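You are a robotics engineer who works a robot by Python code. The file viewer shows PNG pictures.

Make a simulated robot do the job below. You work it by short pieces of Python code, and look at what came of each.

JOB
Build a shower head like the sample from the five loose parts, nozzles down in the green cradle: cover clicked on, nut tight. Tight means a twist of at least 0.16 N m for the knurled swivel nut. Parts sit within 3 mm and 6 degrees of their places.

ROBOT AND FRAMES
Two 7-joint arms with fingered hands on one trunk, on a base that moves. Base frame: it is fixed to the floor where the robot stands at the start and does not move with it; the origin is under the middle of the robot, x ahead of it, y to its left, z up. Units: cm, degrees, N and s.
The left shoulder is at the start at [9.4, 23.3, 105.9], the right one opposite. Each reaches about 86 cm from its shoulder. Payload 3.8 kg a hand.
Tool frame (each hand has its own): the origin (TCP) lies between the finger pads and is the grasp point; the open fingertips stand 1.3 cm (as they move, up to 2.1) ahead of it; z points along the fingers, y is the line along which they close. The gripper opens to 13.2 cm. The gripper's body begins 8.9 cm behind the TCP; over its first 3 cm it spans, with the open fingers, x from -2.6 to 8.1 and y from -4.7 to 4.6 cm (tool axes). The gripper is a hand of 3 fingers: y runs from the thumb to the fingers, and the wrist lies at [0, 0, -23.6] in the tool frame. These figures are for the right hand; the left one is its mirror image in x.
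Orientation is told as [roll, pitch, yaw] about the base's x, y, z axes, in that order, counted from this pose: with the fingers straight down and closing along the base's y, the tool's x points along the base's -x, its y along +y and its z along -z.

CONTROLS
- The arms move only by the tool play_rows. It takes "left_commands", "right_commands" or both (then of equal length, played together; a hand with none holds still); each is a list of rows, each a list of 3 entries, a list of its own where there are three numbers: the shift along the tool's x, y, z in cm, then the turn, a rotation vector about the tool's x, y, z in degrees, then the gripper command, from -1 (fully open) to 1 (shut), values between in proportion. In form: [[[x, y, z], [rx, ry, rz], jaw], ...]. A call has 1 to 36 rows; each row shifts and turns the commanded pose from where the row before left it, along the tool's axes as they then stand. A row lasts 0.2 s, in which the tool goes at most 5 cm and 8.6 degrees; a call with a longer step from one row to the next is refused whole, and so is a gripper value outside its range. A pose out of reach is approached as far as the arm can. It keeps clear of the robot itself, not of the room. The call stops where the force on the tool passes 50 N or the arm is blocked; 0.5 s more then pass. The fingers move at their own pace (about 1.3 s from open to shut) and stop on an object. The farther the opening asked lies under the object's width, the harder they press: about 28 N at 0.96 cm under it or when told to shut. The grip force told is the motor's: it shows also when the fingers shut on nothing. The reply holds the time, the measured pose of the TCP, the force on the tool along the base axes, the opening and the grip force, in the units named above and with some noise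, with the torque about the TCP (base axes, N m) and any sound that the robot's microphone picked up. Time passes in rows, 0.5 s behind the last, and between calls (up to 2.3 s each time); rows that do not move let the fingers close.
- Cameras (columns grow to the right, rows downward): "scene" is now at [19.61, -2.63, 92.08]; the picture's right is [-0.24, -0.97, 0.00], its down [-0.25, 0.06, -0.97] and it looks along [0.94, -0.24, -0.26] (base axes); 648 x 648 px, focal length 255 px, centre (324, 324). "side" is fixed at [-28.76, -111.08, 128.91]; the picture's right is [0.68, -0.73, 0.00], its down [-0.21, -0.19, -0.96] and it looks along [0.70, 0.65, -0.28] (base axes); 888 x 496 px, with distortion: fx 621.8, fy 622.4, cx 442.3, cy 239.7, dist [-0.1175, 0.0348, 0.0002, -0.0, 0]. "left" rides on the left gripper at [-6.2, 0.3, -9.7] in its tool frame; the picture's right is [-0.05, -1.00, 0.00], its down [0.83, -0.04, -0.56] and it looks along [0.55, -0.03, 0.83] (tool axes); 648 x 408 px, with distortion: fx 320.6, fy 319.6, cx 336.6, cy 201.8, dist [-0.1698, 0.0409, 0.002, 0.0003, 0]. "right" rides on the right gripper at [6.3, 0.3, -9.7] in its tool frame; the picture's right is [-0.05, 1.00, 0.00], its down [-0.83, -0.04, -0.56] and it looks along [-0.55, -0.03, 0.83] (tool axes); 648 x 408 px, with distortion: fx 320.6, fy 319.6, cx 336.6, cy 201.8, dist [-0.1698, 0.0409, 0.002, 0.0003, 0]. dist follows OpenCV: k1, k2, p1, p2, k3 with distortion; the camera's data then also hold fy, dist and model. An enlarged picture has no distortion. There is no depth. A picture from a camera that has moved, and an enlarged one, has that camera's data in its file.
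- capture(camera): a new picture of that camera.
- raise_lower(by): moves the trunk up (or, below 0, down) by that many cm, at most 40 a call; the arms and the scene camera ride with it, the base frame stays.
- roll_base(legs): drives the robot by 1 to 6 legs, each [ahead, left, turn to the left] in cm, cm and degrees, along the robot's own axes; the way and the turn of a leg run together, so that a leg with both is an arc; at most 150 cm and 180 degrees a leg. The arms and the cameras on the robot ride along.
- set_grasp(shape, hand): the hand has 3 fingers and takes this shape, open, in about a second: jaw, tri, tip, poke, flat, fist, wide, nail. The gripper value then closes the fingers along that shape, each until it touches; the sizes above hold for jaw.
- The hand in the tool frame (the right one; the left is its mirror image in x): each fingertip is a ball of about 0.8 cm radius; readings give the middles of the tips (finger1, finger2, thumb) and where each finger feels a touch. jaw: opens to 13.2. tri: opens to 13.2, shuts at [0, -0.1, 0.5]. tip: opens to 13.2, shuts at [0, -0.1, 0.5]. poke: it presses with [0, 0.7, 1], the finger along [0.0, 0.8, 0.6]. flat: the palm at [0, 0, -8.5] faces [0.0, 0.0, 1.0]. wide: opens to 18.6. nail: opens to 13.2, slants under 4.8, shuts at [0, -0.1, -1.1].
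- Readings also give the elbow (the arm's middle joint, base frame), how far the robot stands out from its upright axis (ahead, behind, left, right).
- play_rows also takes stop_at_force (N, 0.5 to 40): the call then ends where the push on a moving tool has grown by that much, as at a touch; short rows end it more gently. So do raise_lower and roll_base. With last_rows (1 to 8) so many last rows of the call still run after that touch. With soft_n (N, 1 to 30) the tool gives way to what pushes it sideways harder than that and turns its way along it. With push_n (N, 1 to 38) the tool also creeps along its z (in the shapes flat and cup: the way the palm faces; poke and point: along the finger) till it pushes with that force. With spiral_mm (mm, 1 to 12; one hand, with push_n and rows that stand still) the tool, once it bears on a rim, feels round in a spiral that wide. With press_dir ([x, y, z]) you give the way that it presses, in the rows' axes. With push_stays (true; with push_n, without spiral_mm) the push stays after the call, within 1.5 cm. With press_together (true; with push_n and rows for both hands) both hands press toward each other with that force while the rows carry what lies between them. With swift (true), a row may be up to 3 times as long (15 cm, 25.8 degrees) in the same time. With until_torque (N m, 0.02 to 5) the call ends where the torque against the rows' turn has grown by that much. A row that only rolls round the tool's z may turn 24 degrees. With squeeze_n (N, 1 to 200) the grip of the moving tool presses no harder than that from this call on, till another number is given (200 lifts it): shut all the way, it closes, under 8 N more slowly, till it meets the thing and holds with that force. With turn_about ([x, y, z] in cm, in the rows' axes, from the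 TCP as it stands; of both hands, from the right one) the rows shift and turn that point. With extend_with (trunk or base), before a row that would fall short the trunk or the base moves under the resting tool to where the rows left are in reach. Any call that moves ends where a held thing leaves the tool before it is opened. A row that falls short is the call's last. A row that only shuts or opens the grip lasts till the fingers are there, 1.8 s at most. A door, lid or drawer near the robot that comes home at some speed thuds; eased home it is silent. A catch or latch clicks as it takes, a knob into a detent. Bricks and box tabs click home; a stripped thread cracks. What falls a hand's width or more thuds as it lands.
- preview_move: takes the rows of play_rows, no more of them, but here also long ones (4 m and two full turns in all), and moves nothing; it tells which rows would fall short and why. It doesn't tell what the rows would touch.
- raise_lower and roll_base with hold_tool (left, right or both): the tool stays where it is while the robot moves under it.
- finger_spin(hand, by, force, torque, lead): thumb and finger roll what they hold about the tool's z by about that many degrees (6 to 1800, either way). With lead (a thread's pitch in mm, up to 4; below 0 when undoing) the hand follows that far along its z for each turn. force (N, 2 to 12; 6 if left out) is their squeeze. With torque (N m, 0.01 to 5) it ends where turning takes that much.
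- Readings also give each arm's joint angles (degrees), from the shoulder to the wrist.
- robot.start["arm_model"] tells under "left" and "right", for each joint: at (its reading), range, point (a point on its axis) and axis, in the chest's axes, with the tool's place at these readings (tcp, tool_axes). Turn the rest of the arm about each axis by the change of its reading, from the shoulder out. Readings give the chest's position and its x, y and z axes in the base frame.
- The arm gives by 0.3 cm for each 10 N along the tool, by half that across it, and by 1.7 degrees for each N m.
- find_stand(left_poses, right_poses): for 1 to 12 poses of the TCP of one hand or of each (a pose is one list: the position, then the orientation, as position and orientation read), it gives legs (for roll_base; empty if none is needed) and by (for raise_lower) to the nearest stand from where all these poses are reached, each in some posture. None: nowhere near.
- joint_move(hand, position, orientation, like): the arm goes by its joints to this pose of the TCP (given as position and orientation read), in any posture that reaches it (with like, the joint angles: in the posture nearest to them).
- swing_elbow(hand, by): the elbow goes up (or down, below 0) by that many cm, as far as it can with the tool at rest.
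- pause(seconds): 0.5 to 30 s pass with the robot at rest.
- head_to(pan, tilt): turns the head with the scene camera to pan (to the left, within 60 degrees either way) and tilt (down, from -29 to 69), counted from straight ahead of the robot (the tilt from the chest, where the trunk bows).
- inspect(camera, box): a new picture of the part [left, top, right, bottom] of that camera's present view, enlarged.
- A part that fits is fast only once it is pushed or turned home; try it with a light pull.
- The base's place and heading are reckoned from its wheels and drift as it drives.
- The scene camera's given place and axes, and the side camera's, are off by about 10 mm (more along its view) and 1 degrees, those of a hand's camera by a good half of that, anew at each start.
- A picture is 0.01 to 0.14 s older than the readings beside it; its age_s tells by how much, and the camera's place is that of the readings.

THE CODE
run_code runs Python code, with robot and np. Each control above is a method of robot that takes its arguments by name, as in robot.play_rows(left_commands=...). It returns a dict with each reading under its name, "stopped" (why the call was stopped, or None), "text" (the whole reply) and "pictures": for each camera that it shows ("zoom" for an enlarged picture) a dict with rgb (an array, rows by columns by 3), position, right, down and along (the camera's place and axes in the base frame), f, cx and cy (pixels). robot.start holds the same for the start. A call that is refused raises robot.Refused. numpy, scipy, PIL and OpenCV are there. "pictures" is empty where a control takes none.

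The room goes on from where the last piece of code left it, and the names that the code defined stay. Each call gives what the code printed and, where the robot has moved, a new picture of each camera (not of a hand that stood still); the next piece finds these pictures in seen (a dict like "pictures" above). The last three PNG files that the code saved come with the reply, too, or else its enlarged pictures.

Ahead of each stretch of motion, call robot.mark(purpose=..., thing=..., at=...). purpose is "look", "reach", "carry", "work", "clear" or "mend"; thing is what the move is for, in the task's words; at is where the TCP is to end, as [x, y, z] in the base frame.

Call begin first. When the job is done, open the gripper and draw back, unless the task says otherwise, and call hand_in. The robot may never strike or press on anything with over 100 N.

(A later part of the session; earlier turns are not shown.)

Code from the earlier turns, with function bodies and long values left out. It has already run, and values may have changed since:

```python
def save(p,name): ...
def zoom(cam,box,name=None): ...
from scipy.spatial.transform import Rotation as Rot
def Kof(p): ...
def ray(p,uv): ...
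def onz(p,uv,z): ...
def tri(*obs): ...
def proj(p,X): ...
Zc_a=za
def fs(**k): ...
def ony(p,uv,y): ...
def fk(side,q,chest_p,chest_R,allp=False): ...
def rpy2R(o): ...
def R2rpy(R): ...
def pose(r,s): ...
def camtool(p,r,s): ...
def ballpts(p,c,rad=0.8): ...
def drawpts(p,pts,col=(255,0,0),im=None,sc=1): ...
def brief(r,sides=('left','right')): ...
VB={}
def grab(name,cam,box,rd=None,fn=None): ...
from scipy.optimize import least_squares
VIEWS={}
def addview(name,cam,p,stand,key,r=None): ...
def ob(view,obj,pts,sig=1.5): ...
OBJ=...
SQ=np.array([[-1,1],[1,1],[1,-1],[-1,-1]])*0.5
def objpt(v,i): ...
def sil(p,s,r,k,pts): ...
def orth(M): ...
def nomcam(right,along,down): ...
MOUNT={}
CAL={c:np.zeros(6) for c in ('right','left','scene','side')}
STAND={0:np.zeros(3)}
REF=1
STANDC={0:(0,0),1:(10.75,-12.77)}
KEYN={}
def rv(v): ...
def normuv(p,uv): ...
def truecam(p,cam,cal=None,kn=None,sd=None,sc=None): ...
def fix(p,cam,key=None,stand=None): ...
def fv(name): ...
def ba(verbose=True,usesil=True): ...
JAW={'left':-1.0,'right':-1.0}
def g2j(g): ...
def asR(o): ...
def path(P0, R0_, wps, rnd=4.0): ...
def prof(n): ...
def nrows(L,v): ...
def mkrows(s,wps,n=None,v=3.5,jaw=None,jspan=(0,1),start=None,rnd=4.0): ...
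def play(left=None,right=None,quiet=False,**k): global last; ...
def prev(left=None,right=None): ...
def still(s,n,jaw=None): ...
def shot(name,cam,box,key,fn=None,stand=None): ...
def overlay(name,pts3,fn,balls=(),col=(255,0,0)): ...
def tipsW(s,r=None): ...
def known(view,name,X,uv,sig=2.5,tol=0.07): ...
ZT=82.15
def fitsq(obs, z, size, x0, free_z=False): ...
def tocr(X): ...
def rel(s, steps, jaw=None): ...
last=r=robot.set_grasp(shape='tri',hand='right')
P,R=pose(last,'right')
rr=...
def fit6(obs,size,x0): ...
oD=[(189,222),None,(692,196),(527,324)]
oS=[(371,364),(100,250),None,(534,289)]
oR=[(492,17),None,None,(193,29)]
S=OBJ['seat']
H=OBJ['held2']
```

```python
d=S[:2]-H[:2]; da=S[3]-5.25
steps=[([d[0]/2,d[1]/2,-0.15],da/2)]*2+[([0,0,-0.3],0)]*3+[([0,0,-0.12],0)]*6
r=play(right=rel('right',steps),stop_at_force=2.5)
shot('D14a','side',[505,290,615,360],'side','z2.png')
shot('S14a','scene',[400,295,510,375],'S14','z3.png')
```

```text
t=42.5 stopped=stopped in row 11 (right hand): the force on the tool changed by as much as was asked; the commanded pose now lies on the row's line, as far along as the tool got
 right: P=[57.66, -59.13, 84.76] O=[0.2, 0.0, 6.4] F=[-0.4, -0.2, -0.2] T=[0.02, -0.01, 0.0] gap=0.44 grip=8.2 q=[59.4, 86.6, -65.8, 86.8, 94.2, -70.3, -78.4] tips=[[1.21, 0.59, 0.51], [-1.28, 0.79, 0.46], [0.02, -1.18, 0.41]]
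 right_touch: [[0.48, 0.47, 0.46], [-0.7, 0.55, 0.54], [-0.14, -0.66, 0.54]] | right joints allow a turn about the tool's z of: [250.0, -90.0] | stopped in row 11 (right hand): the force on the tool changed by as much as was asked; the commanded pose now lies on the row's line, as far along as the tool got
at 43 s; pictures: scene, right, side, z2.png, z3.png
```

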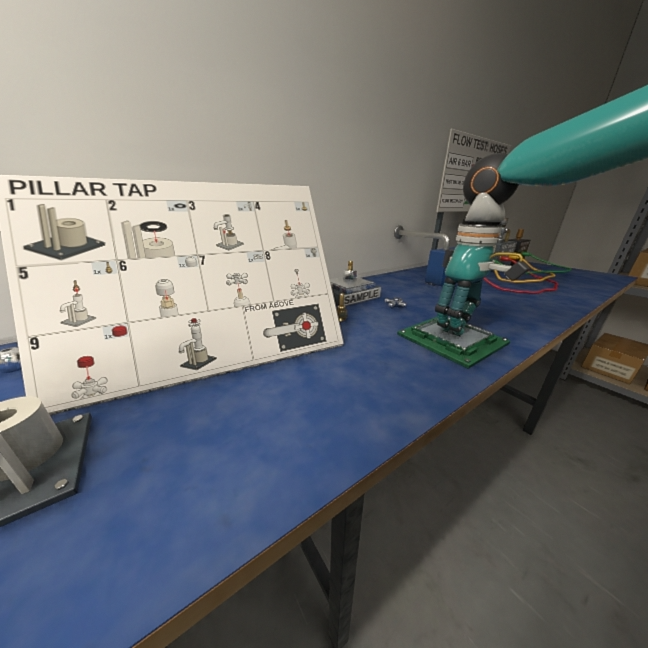

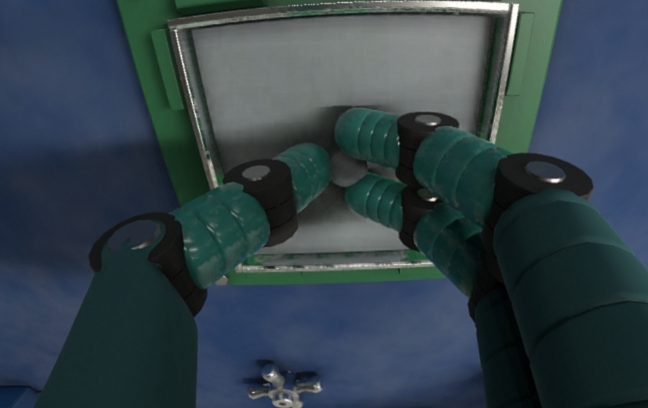

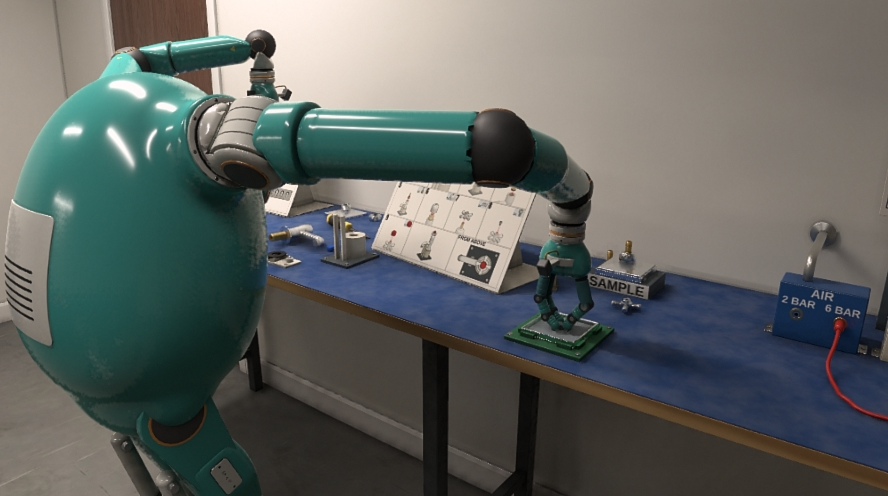

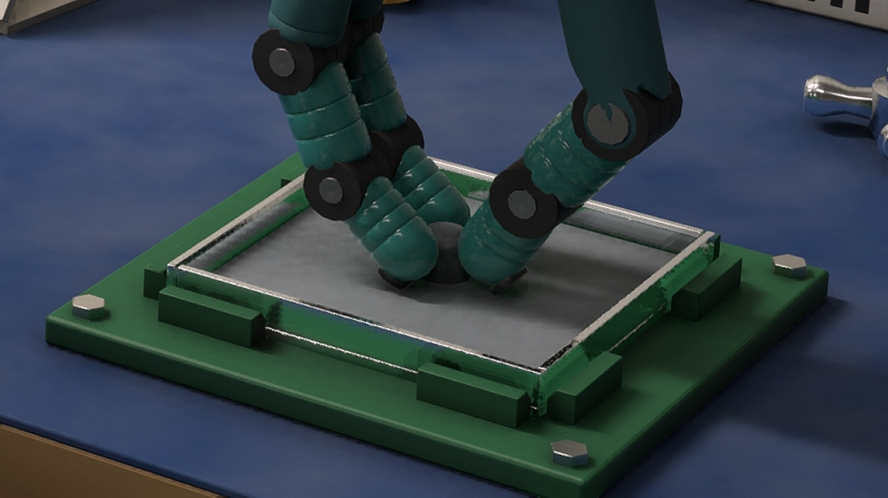

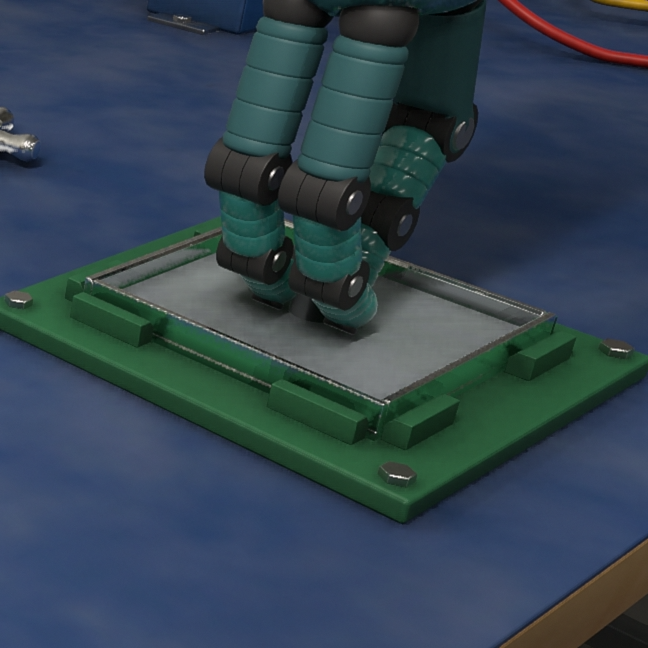

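```python
P,R=pose(last,'right')
rows=[[[0,0,-0.1],[0,0,0],g2j(2.4)],[[0,0,-0.3],[0,0,0],g2j(2.6)]]; JAW['right']=g2j(2.6)
rows+=mkrows('right',[([P[0],P[1],91],R),([53,-36,103],[0,0,4])],v=3.6,rnd=4,start=(P+[0,0,0.4],R),jaw=g2j(4.8),jspan=(0.3,1),n=16)
ll=still('left',2)+mkrows('left',[([52,18,106],[0,0,90])],n=16)
print([round(np.linalg.norm(x[1]),1) for x in ll],[round(np.linalg.norm(x[0]),1) for x in rows])
prev(ll,rows)
print('cover',fitsq([(fv('Zs_d'),[(146,229),None,(570,231),None])],82.85,9.4,[87,37,-5]))
print('cover neck',tri((fv('Zs_d'),(355,147)),(fix(Zc_a,'scene',stand=0),(165,269))))
print('nut top',tri((fv('Zs_d'),(644,247)),(fix(Zc_a,'scene',stand=0),(334,299))), 'nut base front',onz(fv('Zs_d'),(645,318),ZT))
print('neck from z', [onz(fv('Zs_d'),(355,147),z) for z in (84.5,85,85.5)])
print('nut from z', [onz(fv('Zs_d'),(644,247),z) for z in (83.6,83.8,84)])
L2=fix(robot.capture(camera='left')['pictures']['left'],'left')
print('edge',[onz(L2,u,ZT) for u in [(20,172),(200,172),(340,175),(500,180),(640,187)]])
```

```text
[np.float64(0.0), np.float64(0.0), np.float64(1.7), np.float64(3.3), np.float64(5.0), np.float64(6.6), np.float64(6.6), np.float64(6.6), np.float64(6.6), np.float64(6.6), np.float64(6.6), np.float64(6.6), np.float64(6.6), np.float64(6.6), np.float64(6.6), np.float64(5.0), np.float64(3.3), np.float64(1.7)] [np.float64(0.1), np.float64(0.3), np.float64(0.6), np.float64(1.2), np.float64(1.8), np.float64(2.2), np.float64(2.2), np.float64(2.5), np.float64(2.5), np.float64(2.5), np.float64(2.5), np.float64(2.5), np.float64(2.5), np.float64(2.5), np.float64(2.5), np.float64(1.9), np.float64(1.2), np.float64(0.6)]
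every row is in reach
left fingertips at the last pose, as now bent (base frame): [[44.6, 19.2, 105.6], [44.6, 16.8, 105.6], [59.5, 18.0, 105.7]]
right fingertips at the last pose, as now bent (base frame): [[51.9, -35.5, 102.4], [54.3, -35.1, 102.4], [53.2, -37.2, 102.5]]
cover (array([85.46, 34.75, -3.9 ]), array([-1.3, -1.2,  1.3,  0.8]))
cover neck (array([84.57, 33.54, 85.74]), [0.09, 0.09])
nut top (array([87.  , 23.04, 84.03]), [0.03, 0.03]) nut base front [86.28 22.27 82.15]
neck from z [array([88.05, 38.03, 84.5 ]), array([86.74, 36.35, 85.  ]), array([85.43, 34.67, 85.5 ])]
nut from z [array([88.18, 24.42, 83.6 ]), array([87.67, 23.83, 83.8 ]), array([87.16, 23.23, 84.  ])]
edge [array([34.59, 66.72, 82.15]), array([37.39, 37.96, 82.15]), array([39.05, 19.79, 82.15]), array([41.16, -1.71, 82.15]), array([ 43.44, -25.91,  82.15])]
at 43 s; pictures: scene, side
```

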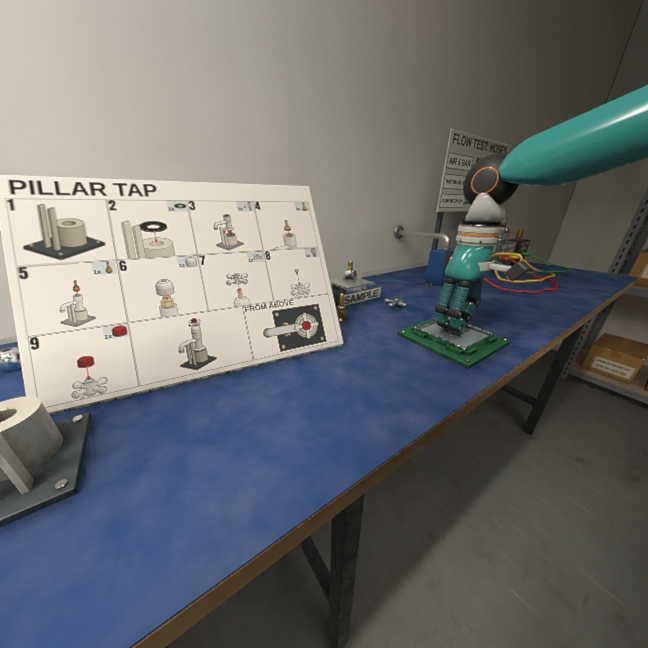

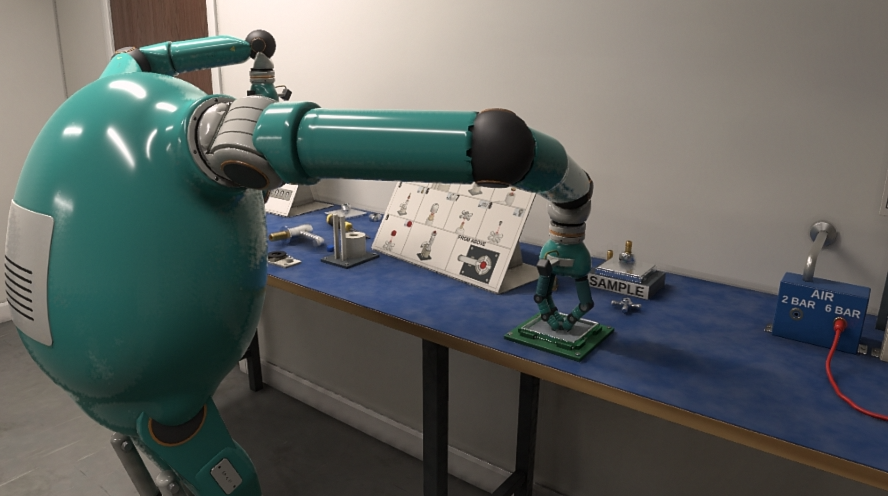

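```python
robot.mark(purpose="clear", thing="the nozzle plate", at=[53,-36,103])
r=play(right=rows)
shot('D15a','side',[505,290,615,360],'side','z2.png')
shot('S15a','scene',[400,295,510,375],'S15','z3.png')
def chest(r): return np.array(r['chest position']),np.array(r['chest axes']).T
sils=[(fv('SD'),last,[(268,200),(267,240),(266,275),(262,310),(250,342),(230,372),(213,397),(90,410),(55,375),(30,345),(15,230),(25,165),(60,105)]),
      (fix(VB['L1']['p'],'left'),VB['L1']['r'],[(258,400),(262,345),(283,288),(315,255),(440,268),(470,310),(490,350)]),
      (L2,last,[(388,400),(392,350),(415,312),(450,293)])]
def resE(x):
    R=[]
    for q,r_,pts in sils:
        cp,cR=chest(r_)
        for u in pts:
            o,d=ray(q,u); o=(cR.T@(o-cp)-[x[0],0,x[1]])/x[2:5]; d=cR.T@d/x[2:5]; d/=np.linalg.norm(d)
            R.append((np.linalg.norm(o-d*(o@d))-1)*20)
    return R
s=least_squares(resE,[-2,-15,20,20,35]); EG=s.x; print(EG,np.round(s.fun,1))
cp,cR=chest(last); th,ph=np.meshgrid(np.linspace(0,np.pi,200),np.linspace(0,2*np.pi,200))
E=np.stack([np.sin(th)*np.cos(ph),np.sin(th)*np.sin(ph),np.cos(th)],-1).reshape(-1,3)*EG[2:5]+[EG[0],0,EG[1]]
E=E@cR.T+cp; b=last['robot x, y, heading']; Eb=(E-[b[0],b[1],0])@rv([0,0,b[2]])
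for z in (82.2,86,90,95):
    m=Eb[Eb[:,2]<z]; print(z,[round(float((m[:,0]*np.cos(np.radians(a))+m[:,1]*np.sin(np.radians(a))).max()),1) for a in (0,20,30,45,90)])
```

```text
t=46.4 stopped=None
 right: P=[53.19, -35.94, 102.89] O=[-0.1, 0.3, 4.1] F=[0.4, 0.5, 0.1] T=[-0.03, 0.03, 0.0] gap=4.65 grip=0.0 q=[83.2, 77.4, -56.5, 114.7, 100.3, -96.7, -32.6] tips=[[1.17, 3.18, 0.43], [-1.2, 3.11, 0.6], [0.0, -3.35, 0.4]]
 right joints allow a turn about the tool's z of: [200.0, -140.0]
[  0.64 -18.34  18.94  20.15  29.11] [ 0.5 -0.2 -0.   0.4  0.3 -0.1  0.4 -0.3 -0.6  0.3 -0.3  0.3  0.3 -0.5 -0.2  0.5  0.6  0.1 -1.  -1.   0.3  0.8  0.1 -1. ]
82.2 [9.9, 10.4, 11.0, 12.1, 16.3]
86 [11.9, 12.3, 12.9, 14.0, 18.0]
90 [13.4, 13.9, 14.4, 15.4, 19.1]
95 [14.8, 15.2, 15.7, 16.6, 20.0]
at 46 s; pictures: scene, right, side, z2.png, z3.png
```

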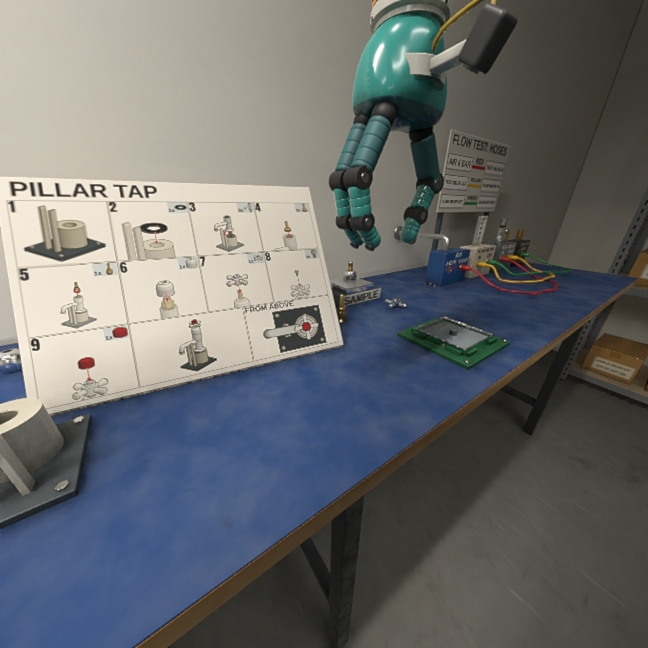

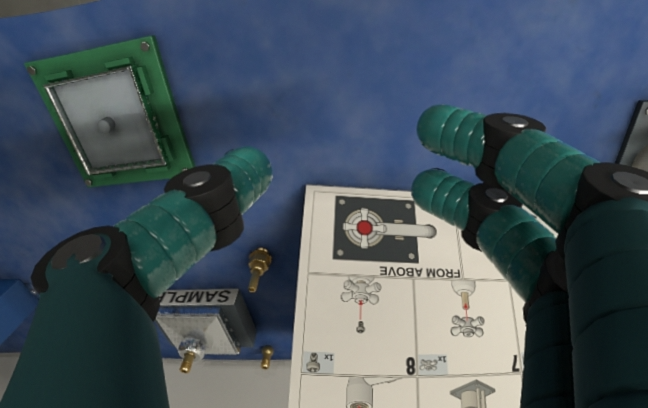

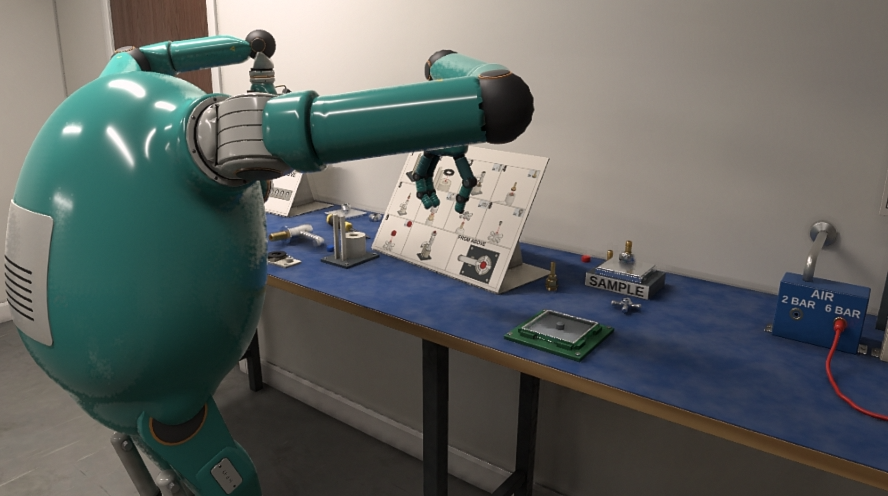

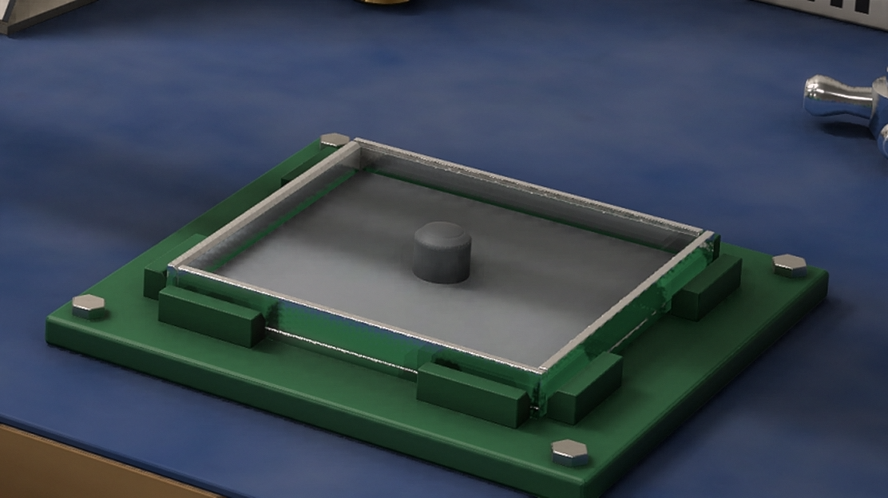

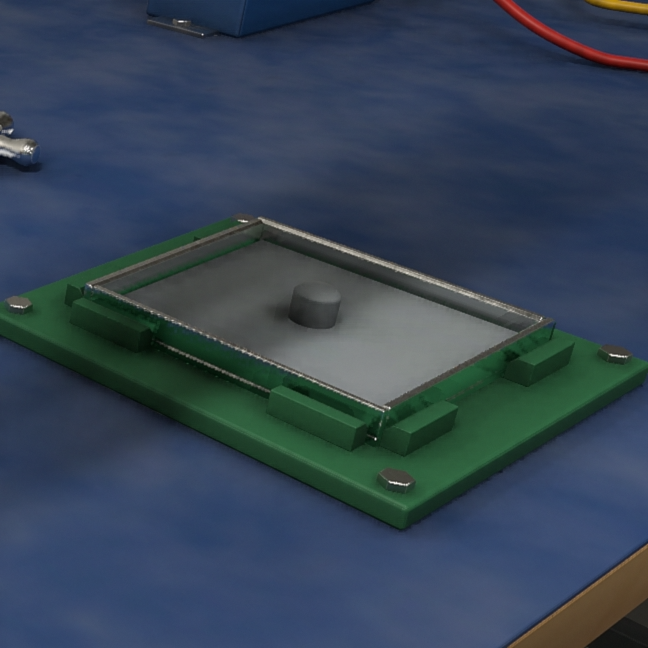

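```python
def leg(to,frm=None):
    b=np.array(frm if frm is not None else last['robot x, y, heading'],float); th=to[2]-b[2]
    d=rv([0,0,-(b[2]+th/2)])@np.array([to[0]-b[0],to[1]-b[1],0]); k=np.sinc(np.radians(th/2)/np.pi)
    return [round(float(d[0]/k),2),round(float(d[1]/k),2),round(float(th),2)]
def bstate(r): print('base',r['robot x, y, heading'],'chest',r['chest position'],'head',r['head pan, tilt'])
robot.mark(purpose="reach", thing="the knurled swivel nut", at=[70,18,103])
lg=leg([22.0,22.7,27]); print(lg)
last=r=robot.roll_base(legs=[lg]); brief(r); bstate(r)
```

```text
[20.48, 31.36, 22.9]
t=49.9 stopped=None
 left: P=[46.8, 70.61, 108.05] O=[0.0, -0.3, 26.4] F=[0.6, -0.2, 0.3] T=[0.02, -0.01, 0.02] gap=13.18 grip=0.1 q=[96.6, 83.2, -68.7, 103.4, -74.0, 96.9, -46.6] tips=[[-1.15, 7.42, 0.47], [1.23, 7.44, 0.48], [-0.01, -7.49, 0.41]]
 right: P=[69.82, 17.39, 102.94] O=[0.0, 0.2, 26.6] F=[0.3, 0.0, -0.1] T=[0.03, -0.02, -0.01] gap=4.66 grip=0.1 q=[83.2, 77.4, -56.5, 114.6, 100.4, -96.8, -32.7] tips=[[1.17, 3.18, 0.43], [-1.2, 3.11, 0.6], [0.0, -3.35, 0.4]]
base [21.54, 22.9, 26.4] chest [20.68, 22.24, 117.51] head [-32.0, 25.1]
at 50 s; pictures: scene, right, left, side
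```

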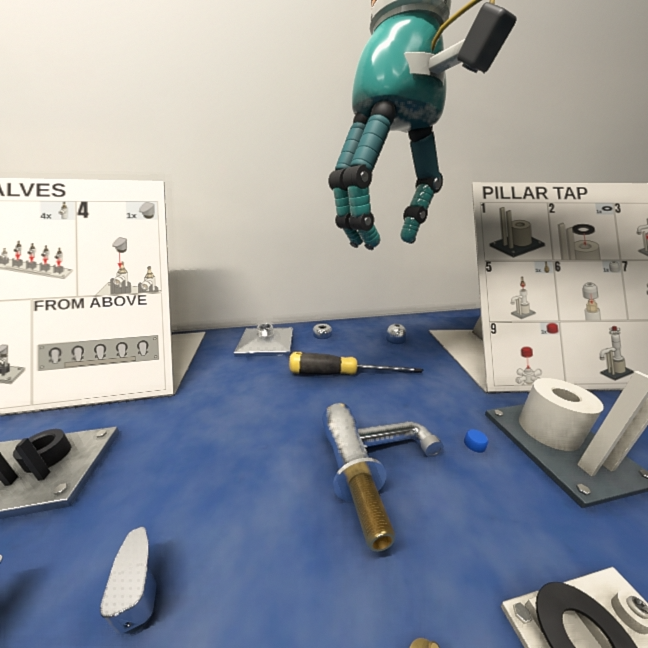

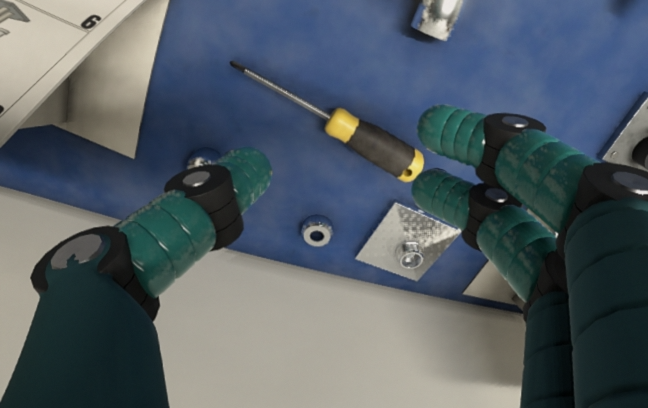

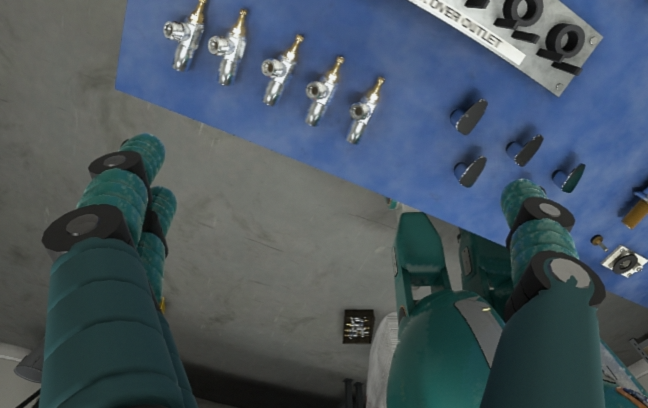

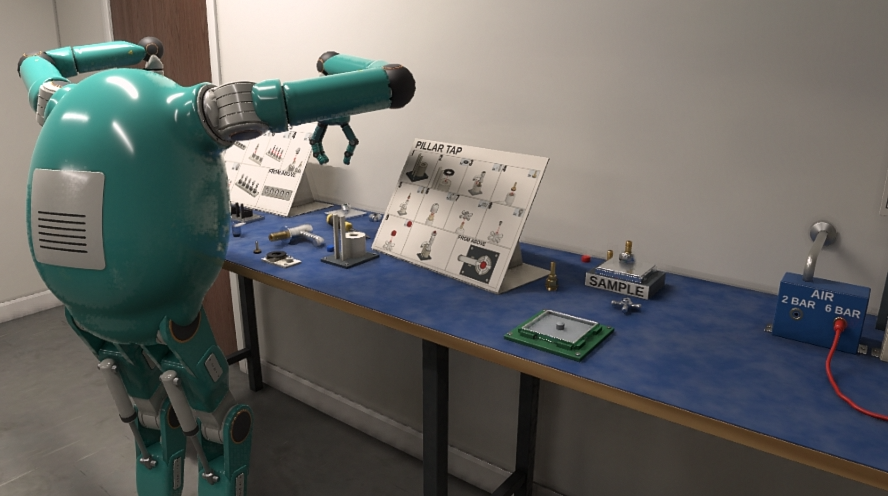

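```python
shot('R16a','right',[285,185,475,300],'R16','z1.png',stand=2)
shot('S16a','scene',[228,300,348,380],'S16','z2.png',stand=2)
shot('D16a','side',[318,195,388,232],'side','z3.png'); STANDC[2]=(21.54,22.9)
```

```text
at 50 s; pictures: z1.png, z2.png, z3.png
```

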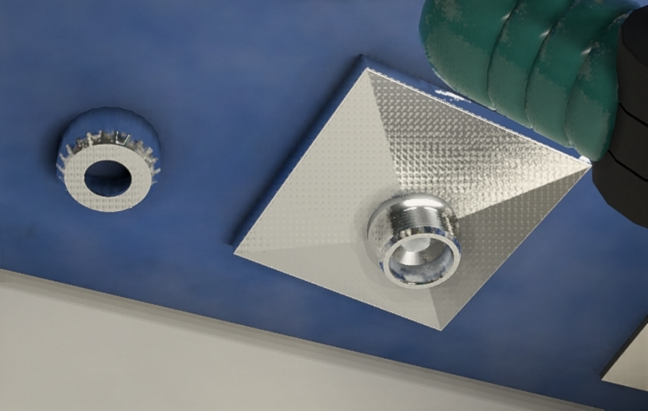

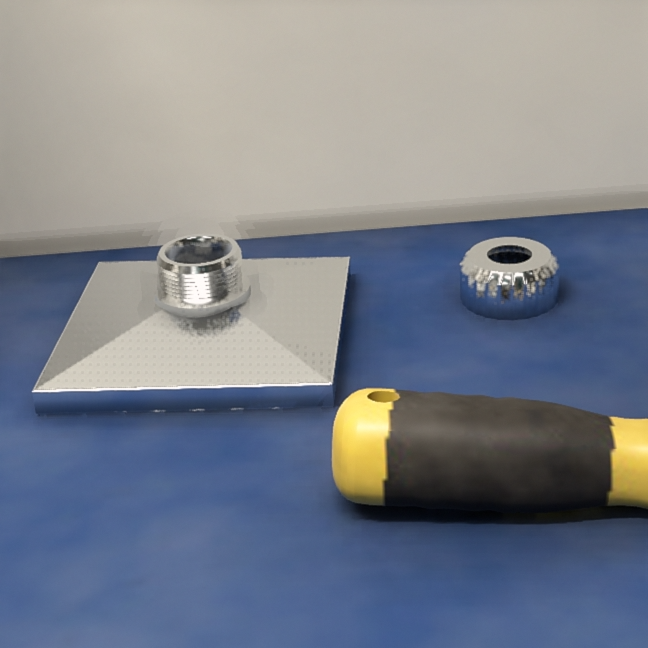

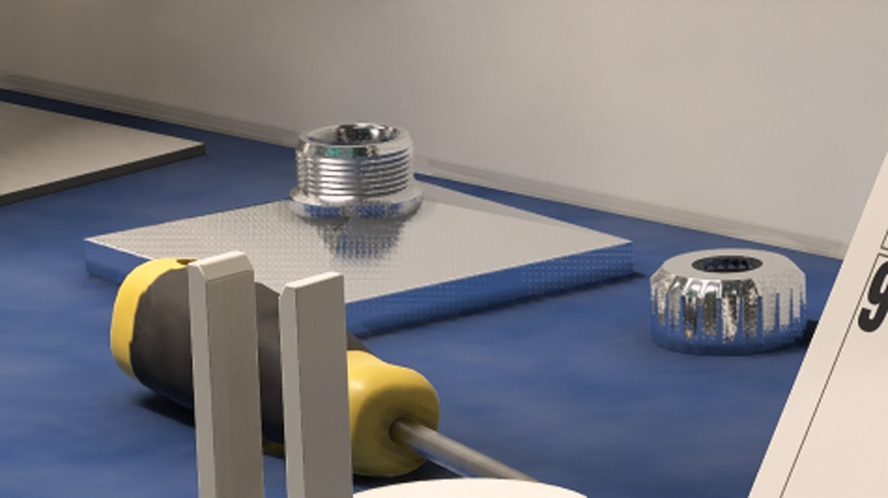

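```python
OBJ['cover']=[85.4,34.7,82.9,-4,9.4]; OBJ['neck']=[85.4,34.7,85.5]; OBJ['nut']=[87,23,84]
ob('R16a','cover',[(592,163),(442,331),(234,253),(366,67)]); ob('S16a','cover',[(33,391),(98,262),(350,257),(333,383)]); ob('D16a','cover',[(85,239),None,(633,241),None],2)
ob('R16a','neck',[(421,260)]); ob('S16a','neck',[(199,251)]); ob('D16a','neck',[(355,133)],2)
ob('R16a','nut',[(108,178)]); ob('S16a','nut',[(509,254)]); ob('D16a','nut',[(728,263)],2)
ba()
def W2C(X,s):
    if s==REF: return np.array(X,float)
    sd=STAND[s];c=np.array([*STANDC[s],0.]); return rv([0,0,-sd[2]])@(np.array(X,float)-c-[sd[0],sd[1],0])+c
N=OBJ['nut']; q=fv('D16a'); D=np.linalg.norm(N-q['position']); sc=q['f']/(D*np.dot((N-q['position'])/D,q['along']))
print('px/cm',sc,'nut dia',(806-650)/sc,'hole',(762-692)/sc,'neck dia',(414-295)/sc)
for z in (82.15,83.0,83.4,83.6,83.8): print(z,proj(q,[N[0]-1.0,N[1]-1.2,z]))
q=fv('R16a'); print('hole',np.linalg.norm(onz(q,(84,178),N[2])-onz(q,(132,178),N[2])),'top',np.linalg.norm(onz(q,(63,178),N[2])-onz(q,(153,178),N[2])),'outer',np.linalg.norm(onz(q,(56,160),83.2)-onz(q,(161,160),83.2)))
K=OBJ['neck'];print('neck out',np.linalg.norm(onz(q,(382,260),K[2])-onz(q,(461,260),K[2])),'in',np.linalg.norm(onz(q,(389,260),K[2])-onz(q,(454,260),K[2])))
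print(W2C(N,2),W2C(K,2))
```

```text
rms pts 0.4960178139002274 sil 0.5899438656051275 rad [np.float64(0.773119753594664)]
('c', 'right') [-0.2   0.91  1.41  0.22 -0.12  0.04] +- [0.04 0.04 0.04 0.12 0.12 0.09]
('c', 'left') [-0.18  0.15 -0.33  0.33  0.44 -0.13] +- [0.05 0.06 0.04 0.2  0.17 0.1 ]
('c', 'scene') [-0.63 -0.26  0.96  0.36  0.44 -0.01] +- [0.11 0.11 0.08 0.14 0.13 0.11]
('c', 'side') [ 0.28 -0.17  0.1  -0.32  0.05 -0.08] +- [0.26 0.19 0.21 0.09 0.13 0.08]
('k', 'L1') [ 0.    0.01 -0.    0.01 -0.01  0.03] +- [0.06 0.06 0.06 0.08 0.08 0.08]
('k', 'R0') [ 0.    0.    0.02 -0.01 -0.01 -0.  ] +- [0.06 0.06 0.06 0.08 0.08 0.08]
('k', 'R1') [ 0.01 -0.02 -0.02  0.01 -0.01  0.  ] +- [0.05 0.05 0.05 0.07 0.07 0.07]
('k', 'R13') [-0.02  0.03  0.02  0.01  0.01 -0.01] +- [0.04 0.04 0.05 0.08 0.08 0.08]
('k', 'R16') [ 0.01  0.01  0.01  0.01 -0.01 -0.  ] +- [0.06 0.06 0.06 0.08 0.08 0.08]
('k', 'R2') [ 0.01 -0.02 -0.08 -0.02  0.01 -0.  ] +- [0.04 0.04 0.06 0.08 0.08 0.08]
('k', 'R6') [ 0.04 -0.06  0.06 -0.02 -0.02 -0.01] +- [0.05 0.05 0.05 0.08 0.08 0.08]
('k', 'R8') [-0.04  0.04  0.    0.02  0.02 -0.  ] +- [0.04 0.04 0.05 0.08 0.08 0.07]
('k', 'S13') [-0.   -0.   -0.02  0.01  0.03 -0.01] +- [0.05 0.05 0.05 0.07 0.07 0.06]
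('k', 'S16') [-0.01 -0.01  0.   -0.01 -0.   -0.  ] +- [0.06 0.06 0.06 0.08 0.07 0.07]
('k', 'S2') [ 0.02 -0.    0.01  0.   -0.01 -0.  ] +- [0.05 0.05 0.05 0.07 0.07 0.07]
('k', 'S3') [ 0.01  0.    0.02 -0.01 -0.03  0.01] +- [0.05 0.05 0.05 0.07 0.07 0.07]
('k', 'S6') [-0.   -0.    0.01 -0.01  0.01  0.  ] +- [0.05 0.06 0.05 0.07 0.07 0.06]
('k', 'S8') [ 0.    0.01 -0.01  0.02  0.01 -0.  ] +- [0.05 0.06 0.05 0.07 0.07 0.07]
('s', 0) [ 0.11  0.02 -0.31] +- [0.15 0.24 0.24]
('s', 2) [-0.23  0.26  0.48] +- [0.37 0.64 0.45]
('o', 'bolts') [ 57.97 -58.97  83.08   5.94  12.79] +- [0.05 0.05 0.06 0.14 0.03]
('o', 'cover') [84.96 34.03 83.1  -2.08  9.28] +- [0.44 0.57 0.15 0.49 0.05]
('o', 'frame') [ 54.   -28.55  83.24  17.63   9.92] +- [0.05 0.04 0.06 0.15 0.03]
('o', 'held1') [ 57.9  -59.13  86.03   5.38   9.96] +- [0.06 0.05 0.06 0.2  0.05]
('o', 'held2') [ 58.14 -58.74  84.91   5.17   9.12] +- [0.05 0.05 0.06 0.19 0.03]
('o', 'neck') [84.95 34.02 85.68] +- [0.44 0.57 0.15]
('o', 'nut') [87.36 23.38 83.92] +- [0.46 0.54 0.15]
('o', 'plate') [ 50.44 -12.15  82.52  -4.48   9.16] +- [0.07 0.06 0.08 0.18 0.03]
('o', 'samptop') [ 88.53 -55.81  91.87] +- [0.15 0.09 0.09]
('o', 'seat') [ 58.   -58.94  83.97   5.96  10.  ] +- [0.05 0.05 0.06 0.17 0.03]
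('o', 'stemtop') [ 97.53 -47.08  85.8 ] +- [0.2  0.11 0.11]
px/cm 42.93596010879698 nut dia 3.633318076612377 hole 1.6303350343773486 neck dia 2.7715695584414926
82.15 [[731.67 354.04]]
83.0 [[730.6  318.54]]
83.4 [[730.1 301.8]]
83.6 [[729.85 293.42]]
83.8 [[729.6  285.03]]
hole 1.6510310339042957 top 3.0956832008934847 outer 3.6605301686638576
neck out 2.6935540596623824 in 2.216215362110948
[87.59 22.57 83.92] [85.26 33.23 85.68]
at 50 s; pictures: none, as the robot has not moved
```

```python
Nc=W2C(OBJ['nut'],2)
robot.mark(purpose="reach", thing="the knurled swivel nut", at=[Nc[0],Nc[1],83.7])
rr=mkrows('right',[([Nc[0]-1,Nc[1]-0.2,94],[0,0,12]),([Nc[0],Nc[1]-0.05,86.6],[0,0,10])],v=3.5,jaw=g2j(4.9),rnd=4)
t=prev(right=rr)
if t.startswith('every'):
    r=play(right=rr); print(r['right_elbow'])
    shot('R17a','right',[220,50,460,230],'R17',stand=2); overlay('R17a',[OBJ['nut']],'z1.png')
    shot('S17a','scene',[262,285,382,365],'S17',stand=2); overlay('S17a',[OBJ['nut']],'z2.png')
```

```text
every row is in reach
right fingertips at the last pose, as now bent (base frame): [[85.9, 25.5, 86.1], [88.3, 25.8, 86.0], [88.2, 19.3, 86.2]]
t=52.4 stopped=None
 right: P=[87.66, 22.68, 86.62] O=[0.1, 0.3, 10.2] F=[-0.1, 0.9, 0.4] T=[0.03, -0.01, 0.02] gap=4.82 grip=0.1 q=[78.2, 50.1, -65.5, 60.1, 83.8, -84.2, -48.1] tips=[[1.17, 3.18, 0.43], [-1.18, 3.07, 0.61], [0.0, -3.35, 0.4]]
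 right joints allow a turn about the tool's z of: [220.0, -120.0]
[66.97, 1.49, 113.62]
at 52 s; pictures: scene, right, side, z1.png, z2.png
```

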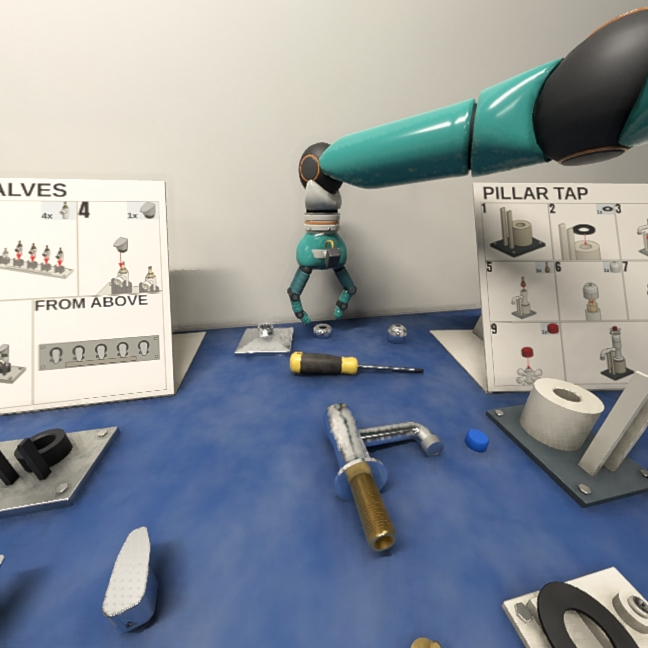

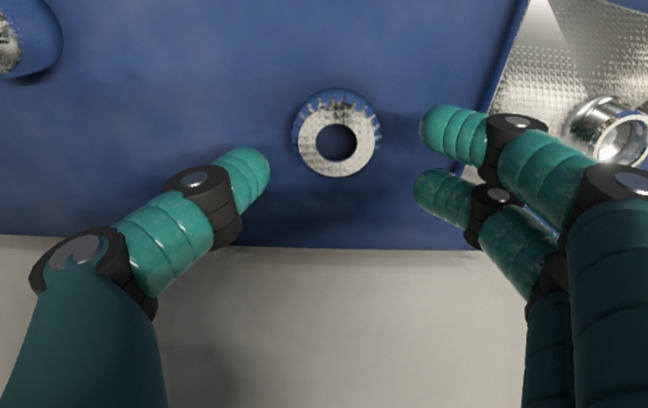

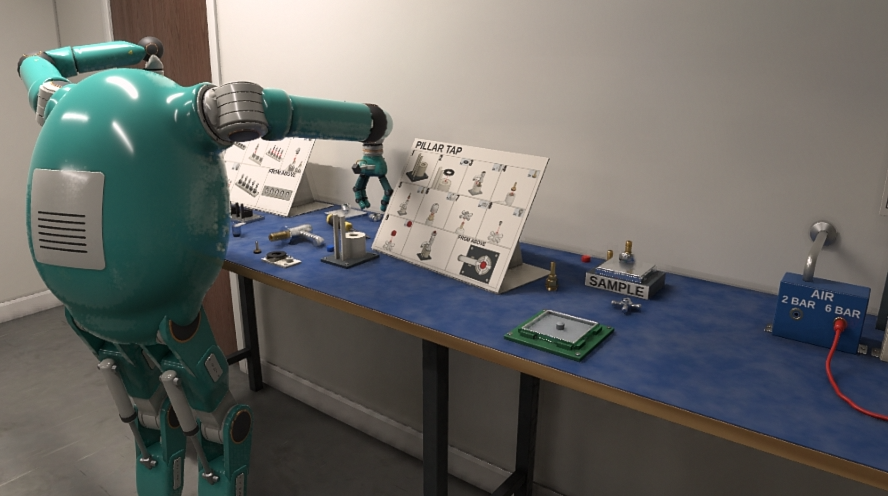

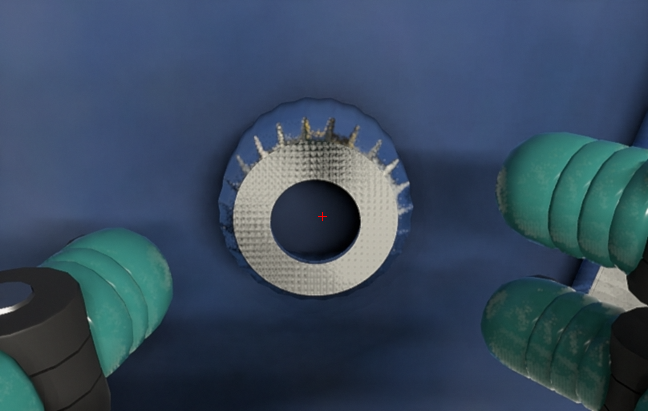

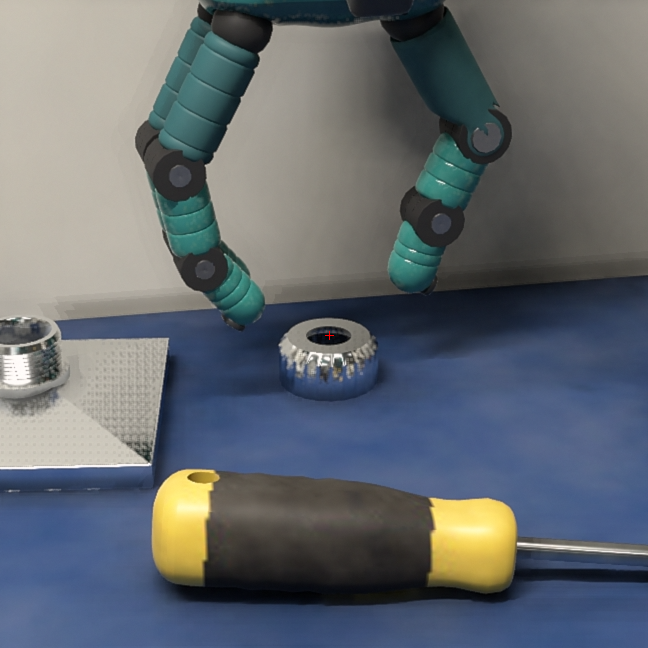

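```python
def toolcam(p,s):
    t,Rm=MOUNT[s];cal=CAL[s]; o=t+Rm@cal[:3]; Rc=Rm@rv(cal[3:])
    q=dict(p); q.update(position=o,right=Rc[:,0],down=Rc[:,1],along=Rc[:,2]); return q
P,R=pose(last,'right')
nt=onz(toolcam(VIEWS['R17a']['p'],'right'),(315,221),P[2]-83.93); print('nut in tool',nt)
dx,dy=nt[0],nt[1]-0.02
rows=[[[dx/2,dy/2,0.55],[0,0,0],JAW['right']]]*2+[[[0,0,0.5],[0,0,0],JAW['right']]]*2+[[[0,0,0.3],[0,0,0],JAW['right']]]+[[[0,0,0.12],[0,0,0],JAW['right']]]*6
r=play(right=rows,stop_at_force=2.5)
shot('R18a','right',[220,50,460,230],'R18','z1.png',stand=2)
shot('S18a','scene',[282,300,362,355],'S18','z2.png',stand=2)
```

```text
nut in tool [-0.18 -0.28  2.69]
t=55.0 stopped=None
 right: P=[87.83, 22.47, 83.49] O=[0.1, 0.2, 10.2] F=[-0.3, -0.1, 0.8] T=[0.02, -0.02, -0.02] gap=4.82 grip=0.2 q=[76.0, 48.0, -65.7, 57.1, 82.6, -81.5, -49.8] tips=[[1.17, 3.18, 0.43], [-1.18, 3.07, 0.61], [0.0, -3.35, 0.4]]
 right joints allow a turn about the tool's z of: [220.0, -120.0]
at 55 s; pictures: scene, right, side, z1.png, z2.png
```

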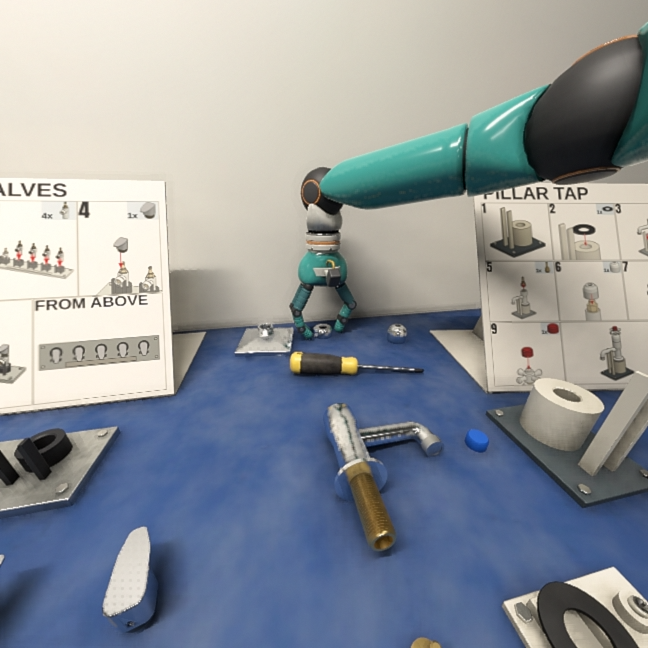

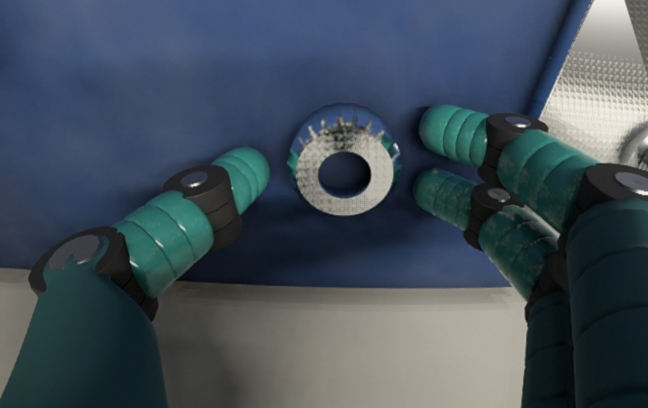

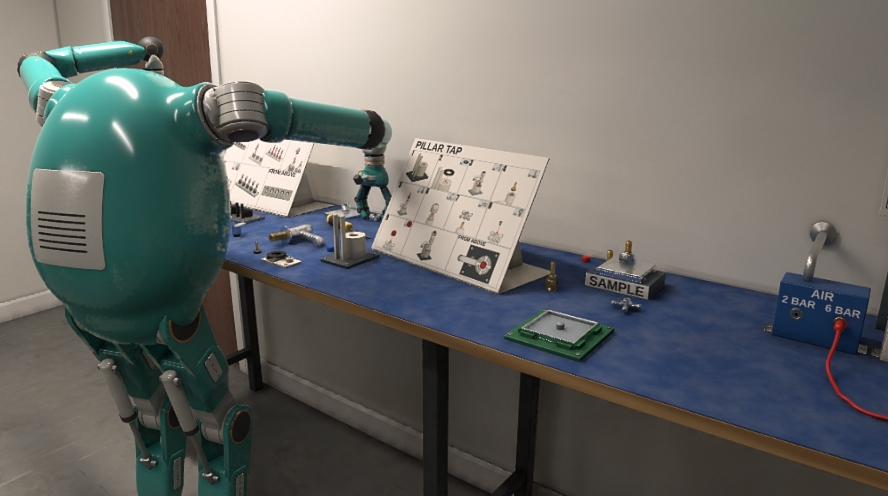

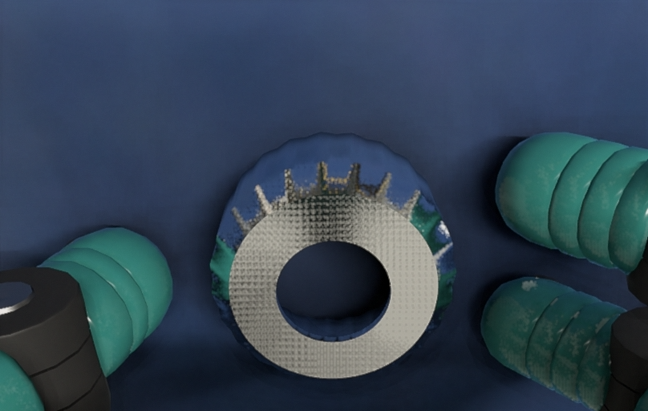

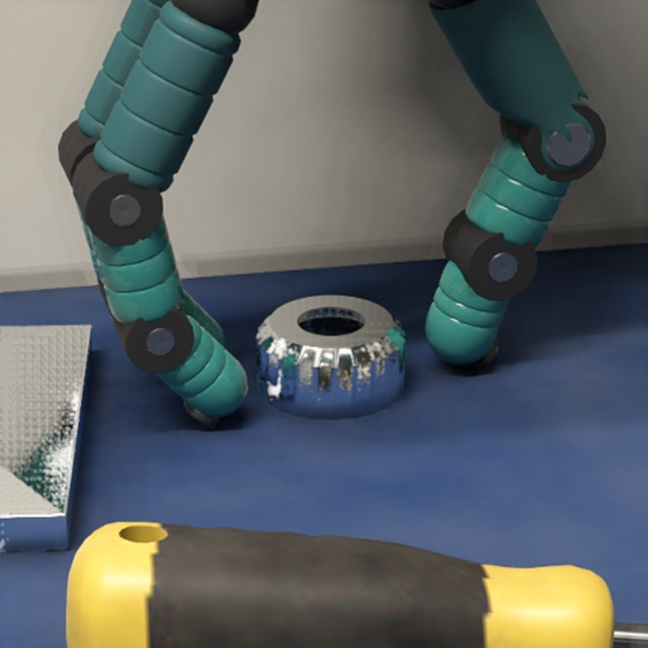

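```python
r=play(right=still('right',1,g2j(2.0)),squeeze_n=10)
shot('R19a','right',[220,50,460,230],'R19','z1.png',stand=2)
shot('S19a','scene',[282,300,362,355],'S19','z2.png',stand=2)
```

```text
t=56.3 stopped=None
 right: P=[87.84, 22.46, 83.47] O=[0.1, 0.2, 10.2] F=[0.1, 1.0, 0.3] T=[0.0, -0.02, -0.01] gap=2.91 grip=7.6 q=[76.0, 48.1, -65.7, 57.1, 82.6, -81.5, -49.8] tips=[[1.22, 2.27, 0.54], [-1.28, 2.21, 0.49], [0.02, -2.14, 0.32]]
 left_mean force: [0.06, -0.13, -0.09] | right_mean force: [-0.08, 0.0, 0.24] | right_touch: [[0.86, 1.6, 0.55], [-0.84, 1.67, 0.43], [0.03, -1.56, 0.32]] | right joints allow a turn about the tool's z of: [220.0, -120.0]
at 56 s; pictures: scene, right, side, z1.png, z2.png
```

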